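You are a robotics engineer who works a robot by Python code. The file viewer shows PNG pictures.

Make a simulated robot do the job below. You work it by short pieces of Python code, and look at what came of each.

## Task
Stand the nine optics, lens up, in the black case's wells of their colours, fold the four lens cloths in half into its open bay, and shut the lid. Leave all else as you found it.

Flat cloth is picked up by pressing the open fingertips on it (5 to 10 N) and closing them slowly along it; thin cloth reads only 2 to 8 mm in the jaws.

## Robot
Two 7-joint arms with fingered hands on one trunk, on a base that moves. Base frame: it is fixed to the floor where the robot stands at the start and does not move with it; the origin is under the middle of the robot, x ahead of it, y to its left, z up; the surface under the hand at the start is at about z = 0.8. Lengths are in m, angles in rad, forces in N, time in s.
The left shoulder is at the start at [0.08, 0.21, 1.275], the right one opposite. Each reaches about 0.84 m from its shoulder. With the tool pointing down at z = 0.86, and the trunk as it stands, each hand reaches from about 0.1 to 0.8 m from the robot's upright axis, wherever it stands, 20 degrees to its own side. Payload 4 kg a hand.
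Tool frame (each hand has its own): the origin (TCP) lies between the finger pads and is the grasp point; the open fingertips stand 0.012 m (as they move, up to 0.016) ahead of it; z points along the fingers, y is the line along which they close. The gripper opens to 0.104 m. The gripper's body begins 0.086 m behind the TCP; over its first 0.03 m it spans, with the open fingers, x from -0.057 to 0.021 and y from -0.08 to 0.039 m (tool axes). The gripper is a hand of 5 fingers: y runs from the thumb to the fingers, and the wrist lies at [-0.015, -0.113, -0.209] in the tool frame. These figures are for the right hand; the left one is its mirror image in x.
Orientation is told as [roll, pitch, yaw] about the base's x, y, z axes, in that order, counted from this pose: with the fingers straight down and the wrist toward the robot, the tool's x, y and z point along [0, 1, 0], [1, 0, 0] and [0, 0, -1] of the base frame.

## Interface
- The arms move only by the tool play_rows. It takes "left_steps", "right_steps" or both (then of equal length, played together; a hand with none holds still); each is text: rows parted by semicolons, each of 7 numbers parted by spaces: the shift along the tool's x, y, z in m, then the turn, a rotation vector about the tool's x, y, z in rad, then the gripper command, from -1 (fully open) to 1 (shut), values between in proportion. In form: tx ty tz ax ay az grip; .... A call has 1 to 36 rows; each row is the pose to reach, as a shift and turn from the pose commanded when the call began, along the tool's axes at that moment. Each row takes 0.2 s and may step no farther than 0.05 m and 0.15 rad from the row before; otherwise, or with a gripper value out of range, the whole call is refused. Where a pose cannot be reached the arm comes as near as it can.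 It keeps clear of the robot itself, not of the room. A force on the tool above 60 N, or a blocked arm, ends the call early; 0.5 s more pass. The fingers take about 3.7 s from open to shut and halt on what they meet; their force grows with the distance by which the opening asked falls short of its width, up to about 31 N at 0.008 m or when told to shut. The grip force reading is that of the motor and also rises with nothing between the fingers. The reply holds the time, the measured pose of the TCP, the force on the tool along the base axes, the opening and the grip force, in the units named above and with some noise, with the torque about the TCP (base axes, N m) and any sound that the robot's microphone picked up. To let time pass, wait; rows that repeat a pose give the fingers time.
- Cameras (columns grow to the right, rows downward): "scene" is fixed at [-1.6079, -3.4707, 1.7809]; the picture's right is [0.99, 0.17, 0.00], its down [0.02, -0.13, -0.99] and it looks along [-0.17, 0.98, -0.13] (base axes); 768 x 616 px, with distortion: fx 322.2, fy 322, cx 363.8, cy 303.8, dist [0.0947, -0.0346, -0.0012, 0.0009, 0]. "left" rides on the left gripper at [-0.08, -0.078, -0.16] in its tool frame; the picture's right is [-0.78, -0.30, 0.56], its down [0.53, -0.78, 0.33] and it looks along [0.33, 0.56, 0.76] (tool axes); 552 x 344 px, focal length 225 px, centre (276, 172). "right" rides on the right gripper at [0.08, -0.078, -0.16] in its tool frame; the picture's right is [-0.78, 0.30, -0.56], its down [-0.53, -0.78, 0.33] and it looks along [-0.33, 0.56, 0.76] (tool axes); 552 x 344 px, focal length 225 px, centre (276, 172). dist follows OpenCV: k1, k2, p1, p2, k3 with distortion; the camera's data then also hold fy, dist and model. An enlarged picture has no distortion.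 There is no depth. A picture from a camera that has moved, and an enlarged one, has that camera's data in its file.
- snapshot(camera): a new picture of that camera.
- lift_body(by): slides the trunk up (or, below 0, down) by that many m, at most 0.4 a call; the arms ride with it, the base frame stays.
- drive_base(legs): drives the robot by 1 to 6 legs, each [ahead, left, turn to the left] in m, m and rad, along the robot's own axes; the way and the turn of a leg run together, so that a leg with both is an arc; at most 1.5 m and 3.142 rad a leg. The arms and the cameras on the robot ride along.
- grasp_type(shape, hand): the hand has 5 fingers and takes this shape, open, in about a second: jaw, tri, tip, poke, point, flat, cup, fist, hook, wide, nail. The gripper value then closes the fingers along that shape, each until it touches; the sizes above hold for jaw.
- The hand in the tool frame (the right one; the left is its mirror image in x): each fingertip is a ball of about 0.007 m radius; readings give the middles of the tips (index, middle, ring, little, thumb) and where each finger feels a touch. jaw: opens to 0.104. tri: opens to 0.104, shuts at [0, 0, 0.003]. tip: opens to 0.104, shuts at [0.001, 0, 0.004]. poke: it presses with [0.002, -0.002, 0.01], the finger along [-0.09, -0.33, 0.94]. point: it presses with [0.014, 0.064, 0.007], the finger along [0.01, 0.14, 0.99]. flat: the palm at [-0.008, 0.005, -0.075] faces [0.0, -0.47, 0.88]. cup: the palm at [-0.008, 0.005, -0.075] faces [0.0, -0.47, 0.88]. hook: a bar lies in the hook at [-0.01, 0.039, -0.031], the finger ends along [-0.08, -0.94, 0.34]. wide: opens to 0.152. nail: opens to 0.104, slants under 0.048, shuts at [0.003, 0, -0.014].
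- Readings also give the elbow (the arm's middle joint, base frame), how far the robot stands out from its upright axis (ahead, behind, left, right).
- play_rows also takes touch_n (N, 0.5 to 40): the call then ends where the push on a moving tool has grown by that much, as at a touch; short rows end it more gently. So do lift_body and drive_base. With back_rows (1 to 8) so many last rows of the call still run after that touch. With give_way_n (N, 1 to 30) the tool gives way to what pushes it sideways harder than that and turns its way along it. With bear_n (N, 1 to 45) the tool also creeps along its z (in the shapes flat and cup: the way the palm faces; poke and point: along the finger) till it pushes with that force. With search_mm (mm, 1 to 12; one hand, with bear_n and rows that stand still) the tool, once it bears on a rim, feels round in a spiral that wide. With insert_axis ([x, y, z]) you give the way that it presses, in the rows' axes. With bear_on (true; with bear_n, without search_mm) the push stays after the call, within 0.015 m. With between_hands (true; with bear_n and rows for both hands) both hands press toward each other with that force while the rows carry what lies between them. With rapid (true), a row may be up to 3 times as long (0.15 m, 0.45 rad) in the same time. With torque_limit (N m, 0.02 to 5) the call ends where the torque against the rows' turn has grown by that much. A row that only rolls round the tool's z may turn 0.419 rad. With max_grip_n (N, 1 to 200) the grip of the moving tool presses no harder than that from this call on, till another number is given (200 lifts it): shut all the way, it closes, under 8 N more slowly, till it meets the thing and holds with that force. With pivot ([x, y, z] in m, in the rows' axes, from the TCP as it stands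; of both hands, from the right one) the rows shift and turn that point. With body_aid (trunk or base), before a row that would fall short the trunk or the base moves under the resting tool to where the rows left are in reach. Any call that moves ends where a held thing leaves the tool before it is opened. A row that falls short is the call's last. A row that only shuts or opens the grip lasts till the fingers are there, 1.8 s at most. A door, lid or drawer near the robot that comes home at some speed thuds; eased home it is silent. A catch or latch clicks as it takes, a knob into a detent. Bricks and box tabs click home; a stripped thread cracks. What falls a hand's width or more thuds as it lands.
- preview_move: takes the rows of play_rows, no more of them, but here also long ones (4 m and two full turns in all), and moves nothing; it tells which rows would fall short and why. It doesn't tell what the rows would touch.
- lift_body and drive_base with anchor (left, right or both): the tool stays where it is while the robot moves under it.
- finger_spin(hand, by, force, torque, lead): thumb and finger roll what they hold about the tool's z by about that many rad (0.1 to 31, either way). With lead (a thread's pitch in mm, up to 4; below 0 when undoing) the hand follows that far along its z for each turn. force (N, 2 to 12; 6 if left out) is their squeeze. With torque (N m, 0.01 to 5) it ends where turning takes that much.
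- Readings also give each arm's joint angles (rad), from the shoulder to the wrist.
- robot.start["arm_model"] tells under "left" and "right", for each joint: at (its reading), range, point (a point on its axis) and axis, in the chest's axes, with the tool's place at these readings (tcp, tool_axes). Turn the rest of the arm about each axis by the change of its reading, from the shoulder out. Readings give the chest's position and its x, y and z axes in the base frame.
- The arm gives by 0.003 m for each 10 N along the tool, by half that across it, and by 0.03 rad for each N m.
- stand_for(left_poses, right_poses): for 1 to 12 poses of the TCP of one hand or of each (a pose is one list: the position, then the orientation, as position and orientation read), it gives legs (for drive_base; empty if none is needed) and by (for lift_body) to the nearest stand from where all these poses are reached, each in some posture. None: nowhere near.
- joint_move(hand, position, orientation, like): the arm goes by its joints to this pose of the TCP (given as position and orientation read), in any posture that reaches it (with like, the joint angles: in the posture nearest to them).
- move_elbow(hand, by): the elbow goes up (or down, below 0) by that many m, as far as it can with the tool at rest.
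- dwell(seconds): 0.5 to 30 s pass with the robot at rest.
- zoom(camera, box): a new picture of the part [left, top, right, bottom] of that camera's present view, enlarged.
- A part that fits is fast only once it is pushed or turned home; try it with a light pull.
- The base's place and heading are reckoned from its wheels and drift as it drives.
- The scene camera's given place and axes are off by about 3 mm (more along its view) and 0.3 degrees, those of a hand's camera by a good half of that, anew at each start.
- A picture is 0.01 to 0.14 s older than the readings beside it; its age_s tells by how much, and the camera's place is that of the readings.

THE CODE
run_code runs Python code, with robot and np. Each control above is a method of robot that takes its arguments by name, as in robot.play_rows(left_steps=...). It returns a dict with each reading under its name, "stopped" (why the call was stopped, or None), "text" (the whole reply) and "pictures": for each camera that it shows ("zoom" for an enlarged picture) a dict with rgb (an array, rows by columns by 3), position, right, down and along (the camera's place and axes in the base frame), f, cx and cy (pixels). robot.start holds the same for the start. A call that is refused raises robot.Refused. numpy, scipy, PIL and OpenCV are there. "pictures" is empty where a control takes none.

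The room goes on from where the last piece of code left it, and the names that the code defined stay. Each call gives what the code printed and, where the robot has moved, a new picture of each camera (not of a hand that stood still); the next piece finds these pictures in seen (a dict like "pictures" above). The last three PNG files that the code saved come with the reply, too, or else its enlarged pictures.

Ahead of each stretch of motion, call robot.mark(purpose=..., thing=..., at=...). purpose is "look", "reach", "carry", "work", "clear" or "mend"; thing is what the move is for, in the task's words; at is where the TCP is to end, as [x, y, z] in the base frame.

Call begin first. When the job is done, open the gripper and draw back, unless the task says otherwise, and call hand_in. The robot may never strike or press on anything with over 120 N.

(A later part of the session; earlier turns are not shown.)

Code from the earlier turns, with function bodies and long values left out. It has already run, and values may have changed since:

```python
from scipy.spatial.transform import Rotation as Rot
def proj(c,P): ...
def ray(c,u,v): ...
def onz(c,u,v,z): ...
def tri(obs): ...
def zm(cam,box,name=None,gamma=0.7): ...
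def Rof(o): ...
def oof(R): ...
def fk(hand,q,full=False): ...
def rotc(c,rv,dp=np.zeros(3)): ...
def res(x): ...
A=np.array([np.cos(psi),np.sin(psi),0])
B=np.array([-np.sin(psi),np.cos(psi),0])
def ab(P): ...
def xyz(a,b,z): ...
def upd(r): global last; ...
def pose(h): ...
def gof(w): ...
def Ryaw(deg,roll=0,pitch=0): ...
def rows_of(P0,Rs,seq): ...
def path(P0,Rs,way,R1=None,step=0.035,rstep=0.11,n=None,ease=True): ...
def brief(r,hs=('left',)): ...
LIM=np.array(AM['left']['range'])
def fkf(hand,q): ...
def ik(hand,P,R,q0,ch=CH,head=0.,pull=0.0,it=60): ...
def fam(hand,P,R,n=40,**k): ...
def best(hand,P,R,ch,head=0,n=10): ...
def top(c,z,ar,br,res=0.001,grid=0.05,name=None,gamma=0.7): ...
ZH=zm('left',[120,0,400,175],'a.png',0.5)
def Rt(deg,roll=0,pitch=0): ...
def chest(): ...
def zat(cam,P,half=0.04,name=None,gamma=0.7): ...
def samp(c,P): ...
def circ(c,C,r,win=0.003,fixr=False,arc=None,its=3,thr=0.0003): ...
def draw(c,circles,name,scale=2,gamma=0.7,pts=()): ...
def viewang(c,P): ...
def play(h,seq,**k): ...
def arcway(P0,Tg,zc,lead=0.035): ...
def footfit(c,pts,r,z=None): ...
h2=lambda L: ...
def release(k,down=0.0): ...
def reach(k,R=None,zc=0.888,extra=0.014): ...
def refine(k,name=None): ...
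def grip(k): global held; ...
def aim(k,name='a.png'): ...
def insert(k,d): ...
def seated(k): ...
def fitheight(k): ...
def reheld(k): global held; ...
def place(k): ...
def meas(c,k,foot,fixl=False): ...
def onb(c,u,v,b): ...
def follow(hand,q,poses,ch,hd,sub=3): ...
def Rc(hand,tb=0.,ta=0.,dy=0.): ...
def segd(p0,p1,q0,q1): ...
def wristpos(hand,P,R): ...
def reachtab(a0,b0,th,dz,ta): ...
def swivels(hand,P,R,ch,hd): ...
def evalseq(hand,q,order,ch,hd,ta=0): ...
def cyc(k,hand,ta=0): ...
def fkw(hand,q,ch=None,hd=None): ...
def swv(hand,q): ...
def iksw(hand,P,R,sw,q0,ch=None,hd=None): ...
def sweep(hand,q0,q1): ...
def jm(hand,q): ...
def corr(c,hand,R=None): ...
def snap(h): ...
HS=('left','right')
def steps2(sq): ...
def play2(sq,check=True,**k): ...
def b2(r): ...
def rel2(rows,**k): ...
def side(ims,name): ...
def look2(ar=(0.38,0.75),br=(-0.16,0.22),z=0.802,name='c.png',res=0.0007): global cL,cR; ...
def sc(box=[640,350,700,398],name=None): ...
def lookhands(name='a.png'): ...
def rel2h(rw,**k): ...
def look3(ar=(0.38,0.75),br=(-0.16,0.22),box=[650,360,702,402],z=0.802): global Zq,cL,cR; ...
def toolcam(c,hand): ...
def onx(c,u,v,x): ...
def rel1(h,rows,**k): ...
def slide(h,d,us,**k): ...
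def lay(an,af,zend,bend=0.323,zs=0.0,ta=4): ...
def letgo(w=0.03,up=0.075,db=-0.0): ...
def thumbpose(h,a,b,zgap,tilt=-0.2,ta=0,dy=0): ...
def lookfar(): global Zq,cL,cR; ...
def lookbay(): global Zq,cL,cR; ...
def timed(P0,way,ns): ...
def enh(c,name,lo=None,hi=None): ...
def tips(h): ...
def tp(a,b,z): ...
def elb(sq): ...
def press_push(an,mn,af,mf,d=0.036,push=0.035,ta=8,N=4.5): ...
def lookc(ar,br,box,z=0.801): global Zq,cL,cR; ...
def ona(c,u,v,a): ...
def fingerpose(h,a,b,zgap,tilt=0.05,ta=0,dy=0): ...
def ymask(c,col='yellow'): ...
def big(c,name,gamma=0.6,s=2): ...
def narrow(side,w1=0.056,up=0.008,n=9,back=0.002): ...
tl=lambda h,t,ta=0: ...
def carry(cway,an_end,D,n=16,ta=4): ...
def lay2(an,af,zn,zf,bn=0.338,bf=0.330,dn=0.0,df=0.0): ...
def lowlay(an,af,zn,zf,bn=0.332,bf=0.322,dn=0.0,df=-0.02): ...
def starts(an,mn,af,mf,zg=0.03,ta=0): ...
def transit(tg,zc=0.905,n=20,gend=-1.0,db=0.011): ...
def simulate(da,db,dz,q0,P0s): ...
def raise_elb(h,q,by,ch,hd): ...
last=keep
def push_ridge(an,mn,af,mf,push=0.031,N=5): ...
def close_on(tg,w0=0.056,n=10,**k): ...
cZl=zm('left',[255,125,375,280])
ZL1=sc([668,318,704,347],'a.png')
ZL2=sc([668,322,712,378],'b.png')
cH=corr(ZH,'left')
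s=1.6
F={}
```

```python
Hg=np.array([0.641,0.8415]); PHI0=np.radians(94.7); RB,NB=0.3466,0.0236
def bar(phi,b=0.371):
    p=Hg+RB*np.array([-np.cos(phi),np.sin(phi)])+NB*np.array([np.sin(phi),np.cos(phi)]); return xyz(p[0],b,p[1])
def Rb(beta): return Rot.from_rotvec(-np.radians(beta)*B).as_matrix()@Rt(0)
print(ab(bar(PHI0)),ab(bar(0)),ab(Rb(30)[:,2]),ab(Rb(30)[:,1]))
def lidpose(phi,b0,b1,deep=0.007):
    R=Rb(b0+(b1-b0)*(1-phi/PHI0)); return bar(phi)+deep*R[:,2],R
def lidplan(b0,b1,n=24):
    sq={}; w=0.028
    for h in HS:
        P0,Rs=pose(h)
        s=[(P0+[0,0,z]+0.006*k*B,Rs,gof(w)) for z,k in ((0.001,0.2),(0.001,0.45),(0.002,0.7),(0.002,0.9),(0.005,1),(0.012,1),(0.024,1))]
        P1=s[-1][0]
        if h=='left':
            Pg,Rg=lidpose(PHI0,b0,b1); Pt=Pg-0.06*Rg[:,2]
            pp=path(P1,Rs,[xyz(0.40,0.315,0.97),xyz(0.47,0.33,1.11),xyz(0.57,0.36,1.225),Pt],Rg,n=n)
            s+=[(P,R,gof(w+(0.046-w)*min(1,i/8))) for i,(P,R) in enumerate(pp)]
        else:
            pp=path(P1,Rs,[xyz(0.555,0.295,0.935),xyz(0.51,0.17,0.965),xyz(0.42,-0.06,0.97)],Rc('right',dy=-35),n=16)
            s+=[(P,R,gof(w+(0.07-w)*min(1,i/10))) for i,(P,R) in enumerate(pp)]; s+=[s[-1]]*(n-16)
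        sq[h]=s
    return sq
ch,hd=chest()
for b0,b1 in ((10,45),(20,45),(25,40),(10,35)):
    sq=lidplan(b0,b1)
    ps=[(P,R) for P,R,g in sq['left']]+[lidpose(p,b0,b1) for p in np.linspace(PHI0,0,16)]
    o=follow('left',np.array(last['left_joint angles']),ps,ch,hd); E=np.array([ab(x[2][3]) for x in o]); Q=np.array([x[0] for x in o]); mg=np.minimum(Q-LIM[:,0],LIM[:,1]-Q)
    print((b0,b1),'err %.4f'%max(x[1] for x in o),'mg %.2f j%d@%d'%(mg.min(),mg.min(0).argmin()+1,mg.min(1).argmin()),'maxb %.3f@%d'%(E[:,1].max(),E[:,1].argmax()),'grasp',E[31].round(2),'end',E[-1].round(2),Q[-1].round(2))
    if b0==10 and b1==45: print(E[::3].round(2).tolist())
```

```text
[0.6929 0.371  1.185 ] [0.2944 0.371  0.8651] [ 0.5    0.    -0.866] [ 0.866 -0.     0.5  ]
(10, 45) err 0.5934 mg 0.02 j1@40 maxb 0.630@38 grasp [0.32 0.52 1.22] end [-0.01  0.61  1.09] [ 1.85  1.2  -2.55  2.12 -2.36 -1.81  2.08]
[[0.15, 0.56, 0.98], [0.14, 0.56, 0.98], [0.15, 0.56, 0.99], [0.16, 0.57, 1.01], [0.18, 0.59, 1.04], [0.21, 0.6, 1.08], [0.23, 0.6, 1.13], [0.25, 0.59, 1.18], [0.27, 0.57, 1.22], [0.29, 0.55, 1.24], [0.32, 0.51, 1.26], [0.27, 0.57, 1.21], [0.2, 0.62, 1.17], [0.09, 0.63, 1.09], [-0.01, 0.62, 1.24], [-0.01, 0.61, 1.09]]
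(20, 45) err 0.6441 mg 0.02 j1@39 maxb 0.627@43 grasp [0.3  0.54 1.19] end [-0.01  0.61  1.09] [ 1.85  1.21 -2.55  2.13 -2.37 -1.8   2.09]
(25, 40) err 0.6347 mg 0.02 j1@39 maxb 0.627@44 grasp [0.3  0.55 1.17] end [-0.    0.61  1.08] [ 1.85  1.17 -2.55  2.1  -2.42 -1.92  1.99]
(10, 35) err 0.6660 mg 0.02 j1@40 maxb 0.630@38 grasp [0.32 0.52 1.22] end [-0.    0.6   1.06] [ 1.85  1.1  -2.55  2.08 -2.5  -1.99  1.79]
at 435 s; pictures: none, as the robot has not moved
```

```python
def lidsim(dz,b0,b1,de=0,de2=0,da=0,db=0,yaw=0,verbose=False):
    h='left'; P0,Rs=pose(h); sh=xyz(da,db,dz); c2=ch+sh; q=np.array(last['left_joint angles'])
    P1=P0+[0,0,0.02]; q=ik(h,P1,Rs,q,ch=ch,head=hd)[0]; P1=P1+sh
    if de: q=raise_elb(h,q,de,c2,hd)
    Pg,Rg=lidpose(PHI0,b0,b1); Pt=Pg-0.06*Rg[:,2]
    M=(P1+Pt)/2+[0,0,0.025]-0.02*A
    o=follow(h,q,path(P1,Rs,[M,Pt],Rg,n=16),c2,hd); q=o[-1][0]
    if de2: q=raise_elb(h,q,de2,c2,hd)
    o+=follow(h,q,[lidpose(p,b0,b1) for p in np.linspace(PHI0,0,16)],c2,hd)
    E=np.array([ab(x[2][3]) for x in o]); Q=np.array([x[0] for x in o]); mg=np.minimum(Q-LIM[:,0],LIM[:,1]-Q)
    err=max(x[1] for x in o)
    if verbose: print(E[::2].round(2).tolist()); print(Q[::3].round(2))
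    return err,mg.min(),mg.min(0).argmin()+1,mg.min(1).argmin(),E[:,1].max(),E[:,1].argmax(),E[16].round(2),E[-1].round(2)
res=[]
for dz in (0.15,0.21,0.27):
  for b0,b1 in ((20,45),(35,55),(45,65)):
    for de,de2 in ((0,0),(-0.04,0),(-0.04,-0.06)):
      for da,db in ((0,0),(-0.08,-0.06)):
        x=lidsim(dz,b0,b1,de,de2,da,db)
        if x[0]<0.002: print(dz,(b0,b1),(de,de2),(da,db),'mg %.2f j%d@%d maxb %.3f@%d'%x[1:6],x[6],x[7])
```

```text
0.15 (20, 45) (-0.04, 0) (0, 0) mg 0.17 j4@24 maxb 0.541@8 [0.29 0.5  1.18] [0.01 0.15 1.11]
0.15 (20, 45) (-0.04, 0) (-0.08, -0.06) mg 0.19 j1@25 maxb 0.486@7 [0.24 0.43 1.23] [0.01 0.13 1.07]
0.15 (20, 45) (-0.04, -0.06) (0, 0) mg 0.13 j2@28 maxb 0.541@8 [0.3  0.36 1.13] [-0.11  0.48  1.15]
0.15 (20, 45) (-0.04, -0.06) (-0.08, -0.06) mg 0.28 j6@0 maxb 0.486@7 [0.26 0.33 1.19] [-0.12  0.2   1.07]
0.15 (35, 55) (-0.04, 0) (0, 0) mg 0.24 j4@23 maxb 0.527@6 [0.25 0.48 1.12] [-0.01  0.18  1.09]
0.15 (35, 55) (-0.04, 0) (-0.08, -0.06) mg 0.29 j6@0 maxb 0.477@7 [0.21 0.42 1.17] [-0.02  0.15  1.06]
0.15 (35, 55) (-0.04, -0.06) (0, 0) mg 0.14 j2@27 maxb 0.527@6 [0.26 0.36 1.09] [-0.09  0.48  1.13]
0.15 (35, 55) (-0.04, -0.06) (-0.08, -0.06) mg 0.29 j6@0 maxb 0.477@7 [0.23 0.33 1.14] [-0.1   0.2   1.06]
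0.15 (45, 65) (0, 0) (0, 0) mg 0.33 j4@23 maxb 0.563@1 [0.22 0.47 1.1 ] [0.01 0.2  1.08]
0.15 (45, 65) (0, 0) (-0.08, -0.06) mg 0.10 j1@23 maxb 0.506@3 [0.19 0.43 1.15] [0.01 0.17 1.05]
0.15 (45, 65) (-0.04, 0) (0, 0) mg 0.29 j6@0 maxb 0.520@1 [0.22 0.45 1.09] [-0.01  0.21  1.08]
0.15 (45, 65) (-0.04, 0) (-0.08, -0.06) mg 0.29 j6@0 maxb 0.469@5 [0.19 0.41 1.14] [-0.02  0.18  1.05]
0.15 (45, 65) (-0.04, -0.06) (0, 0) mg 0.17 j2@26 maxb 0.520@1 [0.23 0.36 1.07] [-0.06  0.48  1.11]
0.15 (45, 65) (-0.04, -0.06) (-0.08, -0.06) mg 0.29 j6@0 maxb 0.469@5 [0.21 0.33 1.12] [-0.07  0.21  1.05]
0.21 (20, 45) (-0.04, 0) (0, 0) mg 0.28 j6@0 maxb 0.532@6 [0.27 0.49 1.21] [0.01 0.19 1.14]
0.21 (20, 45) (-0.04, 0) (-0.08, -0.06) mg 0.27 j1@31 maxb 0.479@6 [0.23 0.42 1.26] [-0.    0.16  1.11]
0.21 (20, 45) (-0.04, -0.06) (0, 0) mg 0.24 j2@28 maxb 0.532@6 [0.27 0.36 1.16] [-0.08  0.47  1.17]
0.21 (20, 45) (-0.04, -0.06) (-0.08, -0.06) mg 0.29 j6@0 maxb 0.479@6 [0.24 0.33 1.22] [-0.09  0.21  1.11]
0.21 (35, 55) (0, 0) (0, 0) mg 0.39 j2@26 maxb 0.563@2 [0.22 0.48 1.17] [0.02 0.21 1.13]
0.21 (35, 55) (0, 0) (-0.08, -0.06) mg 0.09 j1@23 maxb 0.506@4 [0.19 0.43 1.22] [0.01 0.19 1.11]
0.21 (35, 55) (-0.04, 0) (0, 0) mg 0.29 j6@0 maxb 0.521@2 [0.22 0.46 1.15] [-0.    0.22  1.13]
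0.21 (35, 55) (-0.04, 0) (-0.08, -0.06) mg 0.29 j6@0 maxb 0.470@5 [0.2  0.41 1.2 ] [-0.01  0.19  1.1 ]
0.21 (35, 55) (-0.04, -0.06) (0, 0) mg 0.24 j2@27 maxb 0.521@2 [0.23 0.36 1.13] [-0.06  0.46  1.15]
0.21 (35, 55) (-0.04, -0.06) (-0.08, -0.06) mg 0.29 j6@0 maxb 0.470@5 [0.21 0.33 1.18] [-0.07  0.22  1.1 ]
0.21 (45, 65) (0, 0) (0, 0) mg 0.29 j7@31 maxb 0.562@0 [0.2  0.45 1.13] [0.03 0.25 1.11]
0.21 (45, 65) (-0.04, 0) (0, 0) mg 0.27 j7@31 maxb 0.520@0 [0.2  0.43 1.13] [0.01 0.25 1.11]
0.21 (45, 65) (-0.04, 0) (-0.08, -0.06) mg 0.29 j6@0 maxb 0.464@3 [0.18 0.39 1.18] [-0.01  0.23  1.09]
0.21 (45, 65) (-0.04, -0.06) (0, 0) mg 0.26 j2@26 maxb 0.520@0 [0.2  0.36 1.12] [-0.02  0.45  1.13]
0.21 (45, 65) (-0.04, -0.06) (-0.08, -0.06) mg 0.29 j6@0 maxb 0.464@3 [0.19 0.33 1.16] [-0.03  0.24  1.09]
0.27 (20, 45) (-0.04, 0) (0, 0) mg 0.29 j6@0 maxb 0.525@4 [0.25 0.47 1.24] [0.02 0.23 1.18]
0.27 (20, 45) (-0.04, 0) (-0.08, -0.06) mg 0.29 j6@0 maxb 0.472@5 [0.22 0.41 1.29] [-0.01  0.21  1.16]
0.27 (20, 45) (-0.04, -0.06) (0, 0) mg 0.29 j6@0 maxb 0.525@4 [0.25 0.36 1.2 ] [-0.04  0.45  1.2 ]
0.27 (20, 45) (-0.04, -0.06) (-0.08, -0.06) mg 0.29 j6@0 maxb 0.472@5 [0.23 0.33 1.26] [-0.05  0.24  1.16]
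0.27 (35, 55) (0, 0) (0, 0) mg 0.21 j7@31 maxb 0.562@0 [0.2  0.46 1.2 ] [0.04 0.27 1.16]
0.27 (35, 55) (0, 0) (-0.08, -0.06) mg 0.13 j1@30 maxb 0.503@2 [0.19 0.42 1.26] [-0.01  0.26  1.15]
0.27 (35, 55) (-0.04, 0) (0, 0) mg 0.20 j7@31 maxb 0.520@0 [0.2  0.44 1.19] [0.03 0.27 1.16]
0.27 (35, 55) (-0.04, 0) (-0.08, -0.06) mg 0.24 j7@31 maxb 0.464@3 [0.19 0.4  1.25] [-0.01  0.26  1.15]
0.27 (35, 55) (-0.04, -0.06) (0, 0) mg 0.29 j6@0 maxb 0.520@0 [0.21 0.36 1.18] [-0.    0.43  1.18]
0.27 (35, 55) (-0.04, -0.06) (-0.08, -0.06) mg 0.24 j7@31 maxb 0.464@3 [0.2  0.33 1.23] [-0.01  0.26  1.15]
at 435 s; pictures: none, as the robot has not moved
```

```python
for args in ((0.21,28,58,0,0),(0.21,28,58,0,-0.07),(0.24,28,58,0,-0.07),(0.21,28,58,-0.03,0)):
    print(args); x=lidsim(*args,verbose=True); print('err %.4f mg %.2f j%d@%d maxb %.3f@%d'%x[:6])
```

```text
(0.21, 28, 58, 0, 0)
[[0.15, 0.56, 1.2], [0.15, 0.56, 1.2], [0.15, 0.57, 1.21], [0.16, 0.56, 1.21], [0.17, 0.56, 1.21], [0.19, 0.55, 1.21], [0.21, 0.54, 1.21], [0.24, 0.52, 1.21], [0.24, 0.5, 1.2], [0.18, 0.5, 1.15], [0.08, 0.44, 1.11], [0.01, 0.55, 1.19], [-0.0, 0.6, 1.26], [-0.0, 0.6, 1.27], [-0.0, 0.59, 1.25], [0.01, 0.56, 1.2]]
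[[ 1.19  0.9  -1.34  1.78  1.5  -1.54 -1.03]
 [ 1.2   0.92 -1.22  1.81  1.46 -1.42 -0.8 ]
 [ 1.17  0.94 -1.13  1.81  1.33 -1.28 -0.54]
 [ 1.08  0.95 -1.09  1.79  1.08 -1.13 -0.22]
 [ 0.93  0.96 -1.04  1.71  0.72 -1.05  0.15]
 [ 0.76  0.96 -0.98  1.59  0.38 -1.03  0.48]
 [ 0.94  0.68 -1.09  1.78  0.21 -0.91  0.44]
 [ 1.85  0.39 -1.87  2.12  0.09 -0.7   0.3 ]
 [ 1.85  1.07 -2.55  2.14 -1.21 -0.81  1.95]
 [ 1.85  1.09 -2.55  1.95 -1.83 -1.25  2.35]
 [ 1.85  0.84 -2.55  1.44 -2.02 -1.51  2.61]]
err 0.3425 mg 0.02 j1@21 maxb 0.604@26
(0.21, 28, 58, 0, -0.07)
[[0.15, 0.56, 1.2], [0.15, 0.56, 1.2], [0.15, 0.57, 1.21], [0.16, 0.56, 1.21], [0.17, 0.56, 1.21], [0.19, 0.55, 1.21], [0.21, 0.54, 1.21], [0.24, 0.52, 1.21], [0.25, 0.36, 1.14], [0.18, 0.35, 1.11], [0.09, 0.34, 1.09], [-0.01, 0.32, 1.11], [-0.11, 0.36, 1.16], [-0.13, 0.47, 1.22], [-0.11, 0.49, 1.21], [-0.08, 0.47, 1.17]]
[[ 1.19  0.9  -1.34  1.78  1.5  -1.54 -1.03]
 [ 1.2   0.92 -1.22  1.81  1.46 -1.42 -0.8 ]
 [ 1.17  0.94 -1.13  1.81  1.33 -1.28 -0.54]
 [ 1.08  0.95 -1.09  1.79  1.08 -1.13 -0.22]
 [ 0.93  0.96 -1.04  1.71  0.72 -1.05  0.15]
 [ 0.76  0.96 -0.98  1.59  0.38 -1.03  0.48]
 [ 0.14  0.41  0.01  1.78  0.15 -1.   -0.14]
 [ 0.18 -0.07  0.04  2.12  0.3  -0.77 -0.27]
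 [-0.12 -0.64  0.27  2.14  0.88 -0.14 -0.73]
 [-0.63 -0.9   0.2   1.8   0.83  0.7  -0.48]
 [-0.7  -0.69  0.1   1.21  0.7   1.17 -0.28]]
err 0.0000 mg 0.25 j2@27 maxb 0.566@4
(0.24, 28, 58, 0, -0.07)
[[0.15, 0.56, 1.23], [0.15, 0.56, 1.23], [0.15, 0.56, 1.23], [0.16, 0.56, 1.23], [0.17, 0.56, 1.23], [0.18, 0.55, 1.23], [0.2, 0.53, 1.22], [0.23, 0.51, 1.22], [0.24, 0.36, 1.16], [0.17, 0.35, 1.13], [0.07, 0.34, 1.12], [-0.03, 0.32, 1.14], [-0.11, 0.39, 1.2], [-0.11, 0.48, 1.24], [-0.09, 0.49, 1.23], [-0.06, 0.46, 1.18]]
[[ 1.19  0.9  -1.34  1.77  1.5  -1.54 -1.03]
 [ 1.2   0.91 -1.23  1.8   1.45 -1.41 -0.82]
 [ 1.17  0.91 -1.15  1.8   1.31 -1.26 -0.57]
 [ 1.09  0.9  -1.11  1.77  1.06 -1.1  -0.26]
 [ 0.94  0.89 -1.05  1.7   0.69 -1.    0.12]
 [ 0.76  0.88 -0.98  1.57  0.33 -0.97  0.45]
 [ 0.15  0.35 -0.    1.74  0.16 -0.9  -0.15]
 [ 0.19 -0.13  0.03  2.06  0.34 -0.66 -0.32]
 [-0.28 -0.67  0.32  2.04  0.97  0.01 -0.77]
 [-0.67 -0.85  0.19  1.68  0.83  0.77 -0.46]
 [-0.73 -0.6   0.1   1.04  0.71  1.24 -0.24]]
err 0.0000 mg 0.29 j2@26 maxb 0.564@3
(0.21, 28, 58, -0.03, 0)
[[0.15, 0.53, 1.17], [0.15, 0.53, 1.17], [0.16, 0.54, 1.18], [0.17, 0.54, 1.18], [0.18, 0.53, 1.18], [0.2, 0.53, 1.18], [0.22, 0.52, 1.19], [0.24, 0.5, 1.19], [0.24, 0.48, 1.18], [0.17, 0.47, 1.14], [0.09, 0.4, 1.1], [0.03, 0.22, 1.12], [-0.03, 0.17, 1.16], [-0.03, 0.15, 1.19], [-0.02, 0.16, 1.17], [0.0, 0.19, 1.14]]
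[[ 1.13  0.77 -1.19  1.78  1.39 -1.67 -1.04]
 [ 1.13  0.8  -1.06  1.81  1.36 -1.55 -0.82]
 [ 1.08  0.83 -0.98  1.81  1.23 -1.4  -0.58]
 [ 1.    0.84 -0.93  1.79  1.01 -1.24 -0.29]
 [ 0.85  0.87 -0.89  1.71  0.67 -1.12  0.06]
 [ 0.69  0.89 -0.84  1.59  0.34 -1.06  0.38]
 [ 0.85  0.59 -0.94  1.78  0.2  -0.93  0.32]
 [ 1.33 -0.15 -1.03  2.12  0.35 -0.82 -0.45]
 [ 1.03 -0.66 -0.3   2.14  1.22 -0.77 -1.49]
 [ 1.05 -0.74 -0.01  1.8   1.8  -1.08 -2.13]
 [ 1.06 -0.53  0.13  1.21  1.96 -1.41 -2.49]]
err 0.0000 mg 0.33 j6@0 maxb 0.536@5
at 435 s; pictures: none, as the robot has not moved
```

```python
sq={}; w=0.028
for h in HS:
    P0,Rs=pose(h)
    s=[(P0+[0,0,z]+0.005*k*B,Rs,gof(w)) for z,k in ((0.0,0.2),(0.0,0.45),(0.001,0.7),(0.001,0.9),(0.004,1),(0.012,1),(0.024,1))]
    P1=s[-1][0]
    if h=='left': pp=path(P1,Rs,[P1+[0,0,0.04]-0.015*B],Rs,n=10); s+=[(P,R,gof(w+(0.034-w)*min(1,i/3))) for i,(P,R) in enumerate(pp)]
    else: pp=path(P1,Rs,[xyz(0.56,0.295,0.928),xyz(0.535,0.17,0.94),xyz(0.51,0.04,0.935)],Rc('right',ta=0),n=10); s+=[(P,R,gof(w+(0.06-w)*min(1,i/7))) for i,(P,R) in enumerate(pp)]
    sq[h]=s
elb(sq)
robot.mark(purpose='clear',thing='pink lens cloth',at=sq['right'][-1][0].tolist())
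r=play2(sq); b2(r)
cZ=zm('right',[110,0,400,200]); big(cZ,'a.png',s=1.8,gamma=0.6); cZl=zm('left',[150,110,400,344]); big(cZl,'b.png',s=1.8,gamma=0.55)
Zq=sc([638,347,680,380],'c.png')
```

```text
left err 0.0001 elbow min z 0.983 end [0.17 0.57 1.01] q [ 1.11  0.98 -1.27  1.82  1.58 -1.59 -0.94]
right err 0.0002 elbow min z 1.093 end [ 0.3  -0.26  1.09] q [ 0.62  1.29 -1.34  1.32  1.76 -1.33 -0.96]
t 439.8 stopped: None
  left [0.3903 0.3041 0.9225] [ 0.002  0.004 -1.946] F [0.6, 1.6, -3.2] gap 0.0343 gf 0.0 touch [] elb [0.17 0.57 1.01]
  right [0.5113 0.0389 0.9348] [-0.002  0.     1.201] F [-0.9, 0.8, -1.8] gap 0.0577 gf 0.2 touch [] elb [ 0.3  -0.26  1.09]
at 440 s; pictures: scene, right, left, a.png, b.png, c.png
```

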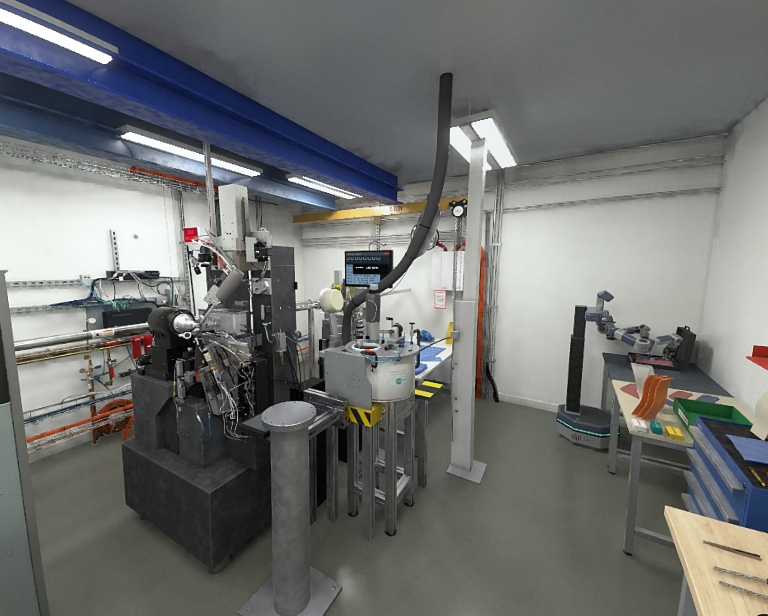

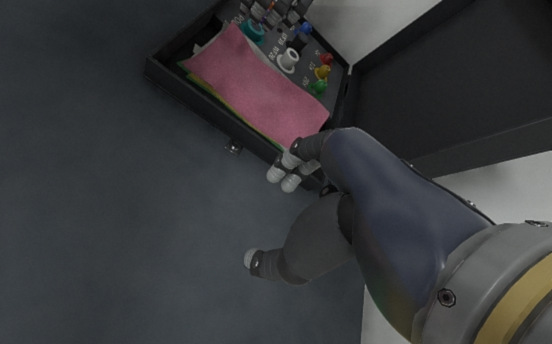

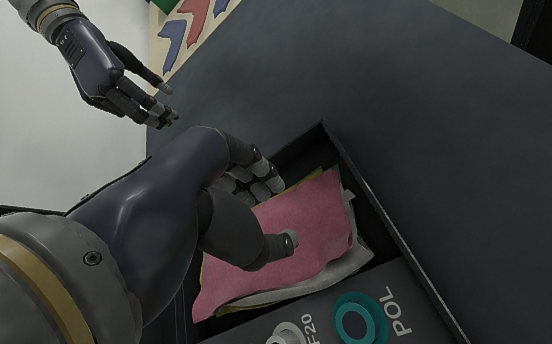

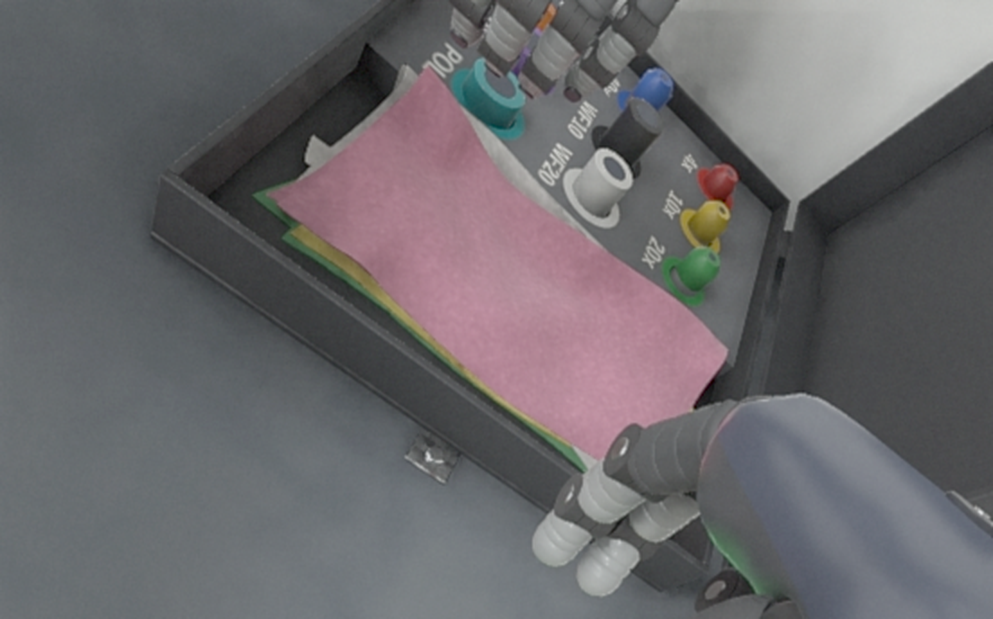

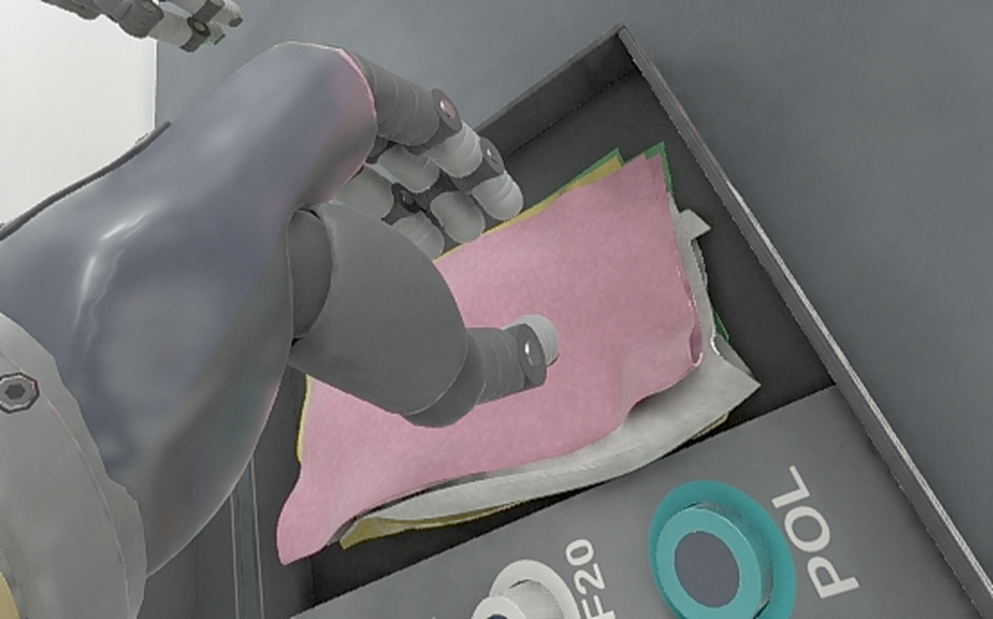

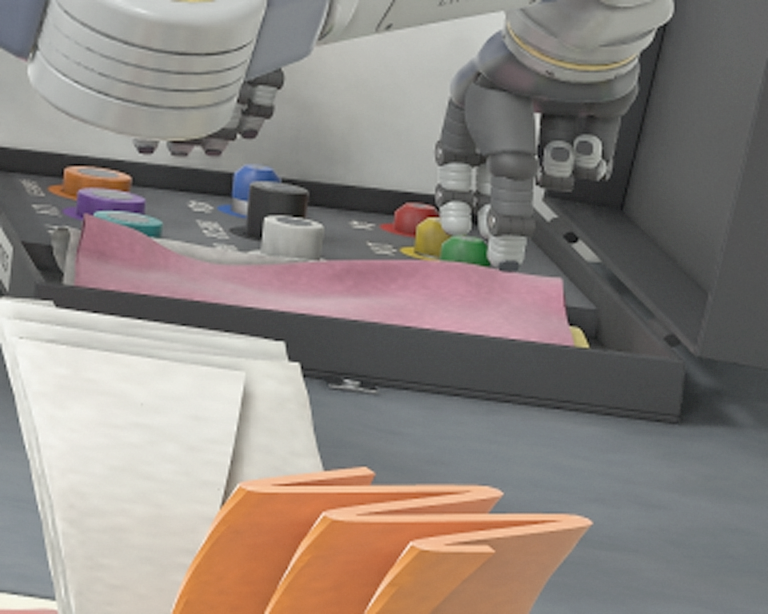

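```python
import inspect
c=sc([560,280,740,424],'a.png')
c=snap('right'); big(c,'b.png')
c=snap('left'); big(c,'c.png')
print(last.keys())
print(LIM)
ch,hd=chest()
P,R,pts=fkw('left',np.array(last['left_joint angles']))
print(ab(pts).round(3))
```

```text
dict_keys(['stopped', 'text', 't', 'left_position', 'left_orientation', 'left_ft_force', 'left_torque', 'left_finger_gap', 'left_grasp_force', 'left_shape', 'left_fingertips', 'left_joint angles', 'left_elbow', 'right_position', 'right_orientation', 'right_ft_force', 'right_torque', 'right_finger_gap', 'right_grasp_force', 'right_shape', 'right_fingertips', 'right_joint angles', 'right_elbow', 'trunk travel left (down, up)', 'robot x, y, heading', 'stands out', 'chest position', 'chest axes', 'pictures', 'arm_model', "left joints allow a turn about the tool's z of", 'left_mean force', 'left_touch', 'right_mean force', "right joints allow a turn about the tool's z of", 'right_touch', 'stopped in row 4 (left hand)', 'stopped in row 5 (right hand)', 'stopped in row 7 (right hand)', 'left hand out of reach, approached as far as the arm can', 'stops so far', 'stopped in row 13 (right hand)', 'stopped in row 3 (right hand)', 'the left forearm leant on something, up to 11 N'])
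[[-1.8675  1.8675]
 [-1.1519  2.1642]
 [-2.5656  2.5656]
 [ 0.0349  2.5656]
 [-2.8623  2.8623]
 [-2.0071  2.0071]
 [-3.002   3.002 ]]
[[0.08  0.337 1.251]
 [0.08  0.337 1.181]
 [0.114 0.404 1.13 ]
 [0.174 0.565 1.009]
 [0.239 0.509 1.055]
 [0.402 0.415 1.134]
 [0.403 0.373 1.078]]
at 440 s; pictures: a.png, b.png, c.png
```

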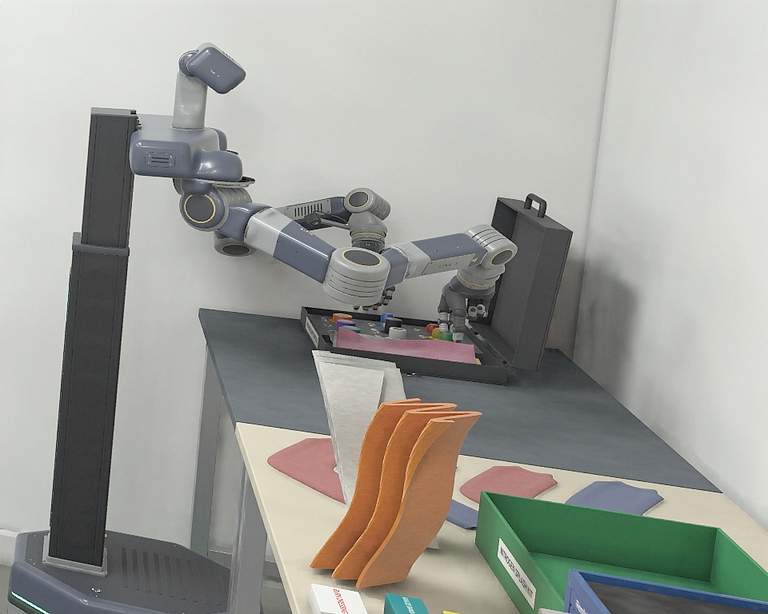

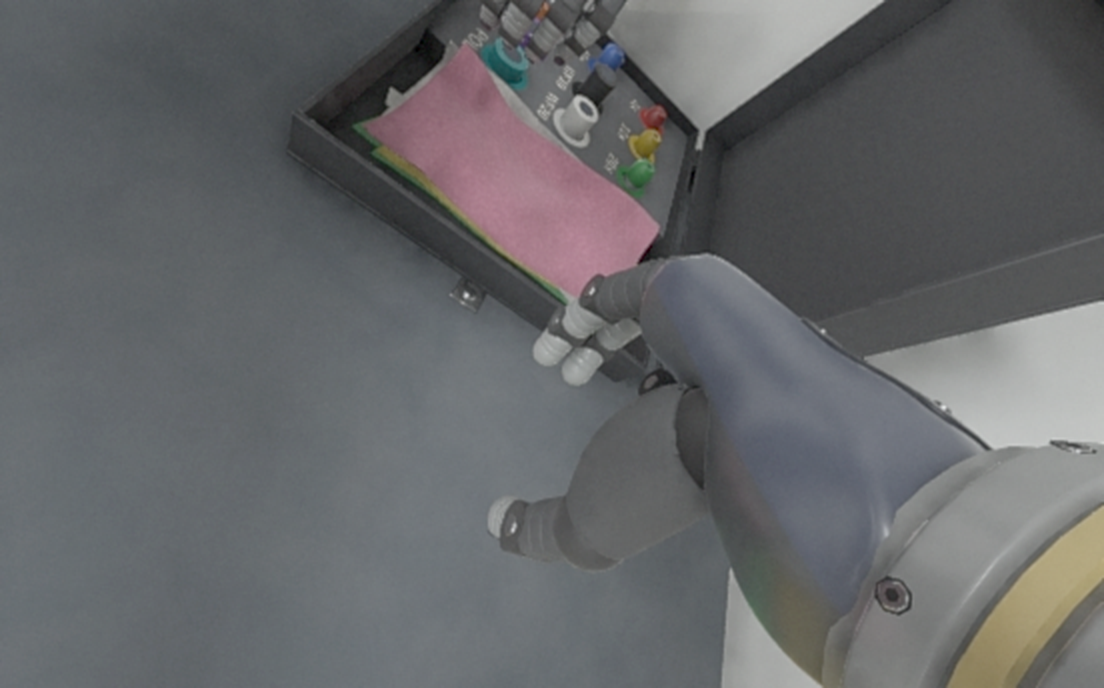

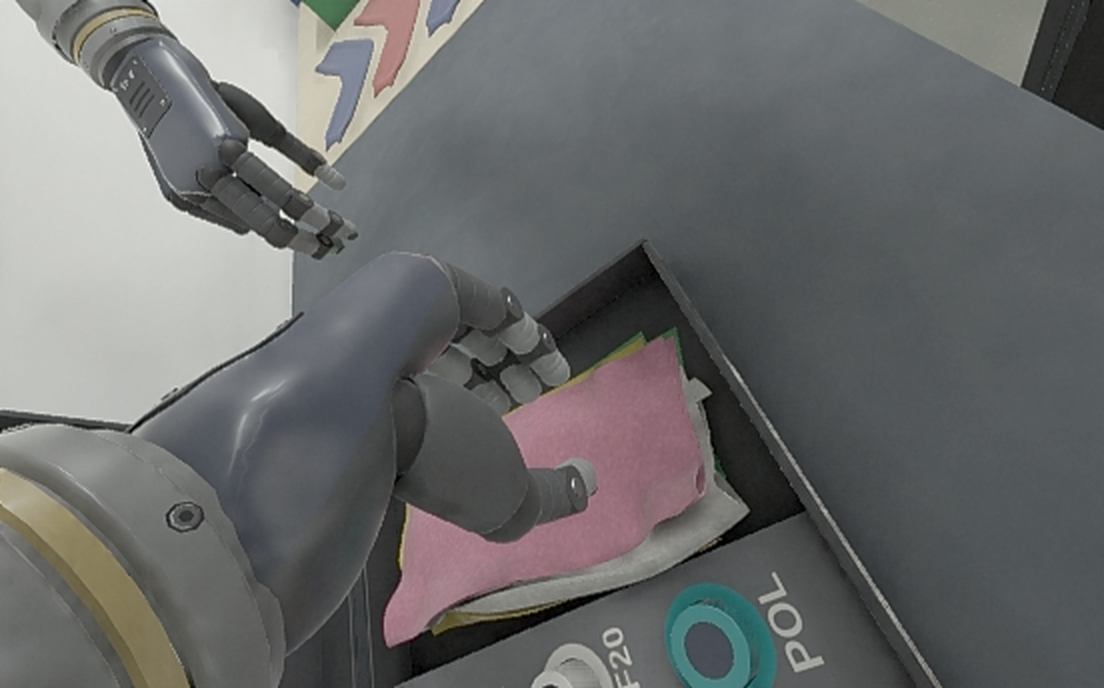

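```python
ch,hd=chest(); h='left'
q0=np.array(last['left_joint angles'])
Pg,Rg=lidpose(PHI0,28,58,0.004); Pt=Pg-0.06*Rg[:,2]
print('grasp',ab(Pg).round(3),'pre',ab(Pt).round(3))
dz=0.24; c2=ch+[0,0,dz]
qt,e,pts=ik(h,Pt,Rg,[0.12,0.65,0.0,1.55,0.1,-1.15,-0.1],ch=c2,head=hd); print(qt.round(2),e,ab(pts[3]).round(3))
def handpts(P,R):
    L=np.array([[x,y,z] for x in(-0.024,0.058) for y in(-0.035,0.035) for z in(0.011,)]+[[x,y,-0.06] for x in(-0.024,0.058) for y in(-0.06,0.05)]+[[-0.1,-0.09,-0.17]])
    return ab(P+L@R.T)
for a_,z_ in [(0.45,1.0),(0.5,1.0),(0.5,1.03),(0.55,1.02)]:
    Pm=xyz(a_,0.371,z_)
    o=follow(h,qt,[(Pm+[0,0,dz],Rg)],c2,hd); qm=o[-1][0]
    print('mid',a_,z_,qm.round(2),'err',round(o[-1][1],4),'elbow',(ab(o[-1][2][3])-[0,0,dz]).round(3))
    T=[]
    for u in np.linspace(0,1,9):
        P,R,pts=fkw(h,q0+(qm-q0)*u,ch,hd); hp=handpts(P,R)
        T.append(np.r_[ab(P),ab(pts[3]),hp[:,2].min(),hp[:,0].max(),hp[:,1].max()])
    print(np.array(T).round(3))
```

```text
grasp [0.695 0.371 1.181] pre [0.667 0.371 1.234]
[ 0.13  0.64  0.01  1.57  0.13 -1.09 -0.12] 3.3776840444541253e-06 [0.243 0.357 1.169]
mid 0.45 1.0 [ 0.22  0.11  0.07  2.38  0.25 -1.38 -0.18] err 0.0 elbow [0.093 0.339 0.88 ]
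[[0.388 0.303 0.924 0.174 0.565 1.009 0.913 0.447 0.392]
 [0.418 0.27  0.95  0.188 0.534 0.981 0.933 0.48  0.357]
 [0.442 0.248 0.977 0.194 0.501 0.956 0.956 0.507 0.326]
 [0.46  0.239 1.003 0.194 0.466 0.934 0.976 0.527 0.326]
 [0.473 0.243 1.021 0.185 0.433 0.916 0.992 0.539 0.335]
 [0.48  0.261 1.029 0.17  0.402 0.901 0.999 0.543 0.352]
 [0.48  0.289 1.027 0.149 0.375 0.89  0.997 0.537 0.375]
 [0.47  0.327 1.015 0.123 0.354 0.883 0.988 0.518 0.401]
 [0.45  0.371 1.    0.093 0.339 0.88  0.974 0.486 0.429]]
mid 0.5 1.0 [ 0.19  0.25  0.04  2.21  0.2  -1.35 -0.15] err 0.0 elbow [0.134 0.346 0.885]
[[0.388 0.303 0.924 0.174 0.565 1.009 0.913 0.447 0.392]
 [0.424 0.276 0.948 0.19  0.537 0.985 0.932 0.487 0.358]
 [0.454 0.257 0.975 0.201 0.506 0.963 0.954 0.52  0.334]
 [0.479 0.249 0.999 0.204 0.474 0.943 0.974 0.546 0.334]
 [0.497 0.253 1.018 0.201 0.442 0.926 0.99  0.564 0.342]
 [0.51  0.268 1.028 0.192 0.412 0.912 0.998 0.573 0.358]
 [0.516 0.294 1.027 0.177 0.386 0.9   0.998 0.572 0.378]
 [0.513 0.329 1.016 0.157 0.363 0.891 0.989 0.561 0.403]
 [0.5   0.371 1.    0.134 0.346 0.885 0.974 0.536 0.429]]
mid 0.5 1.03 [ 0.19  0.37  0.04  2.23  0.19 -1.48 -0.12] err 0.0 elbow [0.169 0.353 0.894]
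[[0.388 0.303 0.924 0.174 0.565 1.009 0.913 0.447 0.392]
 [0.423 0.281 0.949 0.192 0.539 0.988 0.934 0.485 0.36 ]
 [0.452 0.265 0.976 0.205 0.511 0.969 0.957 0.518 0.339]
 [0.476 0.258 1.003 0.212 0.481 0.952 0.979 0.543 0.34 ]
 [0.494 0.262 1.025 0.213 0.451 0.936 0.998 0.56  0.348]
 [0.507 0.277 1.04  0.209 0.422 0.923 1.011 0.569 0.364]
 [0.512 0.301 1.045 0.2   0.396 0.911 1.016 0.569 0.383]
 [0.511 0.333 1.041 0.186 0.372 0.902 1.013 0.559 0.405]
 [0.5   0.371 1.03  0.169 0.353 0.894 1.004 0.536 0.429]]
mid 0.55 1.02 [ 0.16  0.44  0.03  2.05  0.16 -1.37 -0.12] err 0.0002 elbow [0.189 0.354 0.901]
[[0.388 0.303 0.924 0.174 0.565 1.009 0.913 0.447 0.392]
 [0.43  0.283 0.947 0.193 0.54  0.99  0.932 0.493 0.36 ]
 [0.466 0.27  0.974 0.208 0.513 0.973 0.954 0.532 0.345]
 [0.496 0.264 1.    0.217 0.484 0.957 0.976 0.564 0.346]
 [0.521 0.268 1.021 0.221 0.455 0.943 0.994 0.587 0.355]
 [0.539 0.282 1.035 0.22  0.426 0.93  1.006 0.601 0.368]
 [0.55  0.304 1.04  0.214 0.399 0.919 1.011 0.607 0.386]
 [0.554 0.335 1.034 0.203 0.375 0.909 1.006 0.602 0.407]
 [0.55  0.371 1.02  0.189 0.354 0.901 0.994 0.586 0.429]]
at 440 s; pictures: none, as the robot has not moved
```

```python
Pm=xyz(0.52,0.371,1.05)
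o=follow(h,qt,[(Pm+[0,0,dz],Rg)],c2,hd); qm=o[-1][0]
print(qm.round(2),(ab(o[-1][2][3])-[0,0,dz]).round(3))
robot.mark(purpose='reach',thing='lid of the black case',at=[float(x) for x in Pg])
r=jm('left',qm); b2(r); print(r['text'])
```

```text
[ 0.18  0.49  0.03  2.16  0.17 -1.53 -0.11] [0.203 0.358 0.907]
t 445.0 stopped: None
left [0.6198 0.1531 1.0502] [ 0.004 -0.487 -0.377] F [-2.0, 2.1, 1.2] gap 0.0343 gf 0.1 q [-0.89, 1.506, 1.527, 2.18, -0.44, -1.339, -1.379] elb [0.269, -0.006, 1.16]
t 445.0 stopped: None
  left [0.5199 0.3705 1.0502] [ 0.004 -0.487 -0.377] F [-2.0, 2.1, 1.2] gap 0.0343 gf 0.1 touch [] elb [0.25 0.09 1.16]
  right [0.5114 0.0399 0.9352] [-0.002  0.002  1.199] F [-0.8, 0.3, -1.3] gap 0.0577 gf 0.0 touch [] elb [ 0.3  -0.27  1.09]
t: 445.0
left_position: [0.6198, 0.1531, 1.0502]
left_orientation: [0.004, -0.487, -0.377]
left_ft_force: [-2.0, 2.1, 1.2]
left_torque: [-0.19, 0.22, 0.11]
left_finger_gap: 0.0343
left_grasp_force: 0.1
left_shape: jaw
left_fingertips: [[-0.0062, 0.0235, 0.0035], [0.0107, 0.0231, 0.0035], [0.0266, 0.0255, -0.001], [0.0437, 0.0252, -0.0116], [0.001, -0.0257, 0.0029]]
left_joint angles: [-0.89, 1.506, 1.527, 2.18, -0.44, -1.339, -1.379]
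left_elbow: [0.269, -0.006, 1.16]
right_position: [0.4902, -0.1512, 0.9352]
right_orientation: [-0.002, 0.002, 1.199]
right_ft_force: [-0.8, 0.3, -1.3]
right_torque: [0.09, 0.05, -0.09]
right_finger_gap: 0.0577
right_grasp_force: 0.0
right_shape: tri
right_fingertips: [[0.0091, 0.0369, 0.0045], [-0.0075, 0.037, 0.004], [-0.0252, -0.0069, -0.0549], [-0.0365, -0.0082, -0.0626], [-0.0001, -0.0381, 0.004]]
right_joint angles: [0.623, 1.293, -1.337, 1.333, 1.759, -1.333, -0.956]
right_elbow: [0.18, -0.357, 1.094]
the left forearm leant on something, up to 27 N
trunk travel left (down, up): [-0.555, 0.285]
robot x, y, heading: [0.0467, 0.1209, -0.385]
stands out: [0.58, 0.27, 0.31, 0.47]
chest position: [0.0499, 0.1191, 1.1805]
chest axes: [[0.9276, -0.3735, -0.0028], [0.3735, 0.9276, 0.0007], [0.0023, -0.0017, 1.0]]
stops so far: 1, the hardest at 81 N
at 445 s; pictures: scene, left
```

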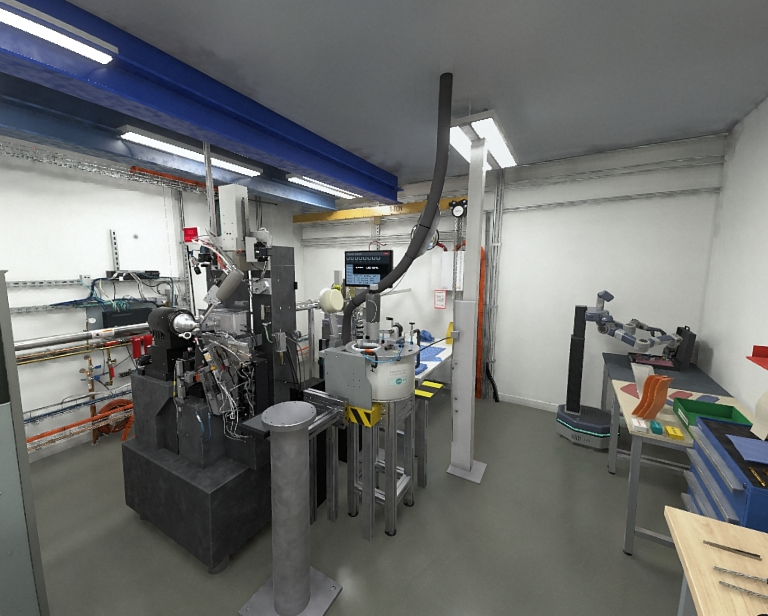

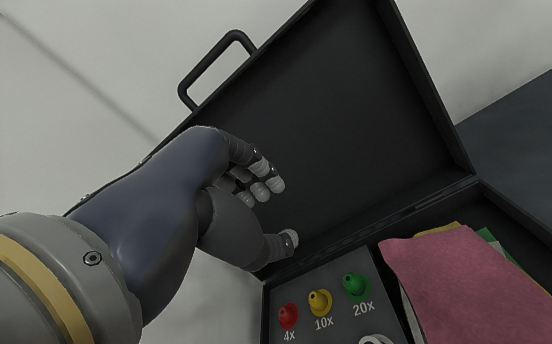

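```python
q1=np.array(last['left_joint angles'])
T=[]
for u in np.linspace(0,1,13):
    P,R,pts=fkw(h,q0+(q1-q0)*u,ch,hd); hp=handpts(P,R)
    T.append(np.r_[ab(P),ab(pts[3]),ab(pts[5]),hp[:,2].min()])
print(np.array(T).round(3))
c=sc([560,280,740,424],'a.png')
c=snap('right'); big(c,'b.png')
c=snap('left'); big(c,'c.png')
```

```text
[[0.388 0.303 0.924 0.174 0.565 1.009 0.402 0.415 1.134 0.913]
 [0.456 0.294 0.985 0.215 0.55  1.016 0.402 0.396 1.194 0.965]
 [0.507 0.281 1.067 0.254 0.526 1.024 0.39  0.38  1.249 1.041]
 [0.538 0.27  1.16  0.289 0.495 1.033 0.369 0.37  1.295 1.133]
 [0.546 0.27  1.253 0.319 0.456 1.043 0.344 0.37  1.33  1.212]
 [0.54  0.287 1.334 0.342 0.412 1.054 0.32  0.378 1.352 1.244]
 [0.526 0.322 1.391 0.356 0.363 1.066 0.301 0.392 1.36  1.27 ]
 [0.517 0.369 1.414 0.362 0.312 1.079 0.29  0.409 1.354 1.285]
 [0.518 0.416 1.398 0.357 0.261 1.094 0.288 0.424 1.336 1.287]
 [0.529 0.448 1.346 0.343 0.211 1.109 0.294 0.432 1.308 1.273]
 [0.541 0.453 1.263 0.32  0.165 1.126 0.304 0.428 1.27  1.222]
 [0.542 0.425 1.16  0.289 0.124 1.143 0.314 0.412 1.228 1.125]
 [0.516 0.369 1.053 0.251 0.091 1.161 0.317 0.383 1.183 1.026]]
at 445 s; pictures: a.png, b.png, c.png
```

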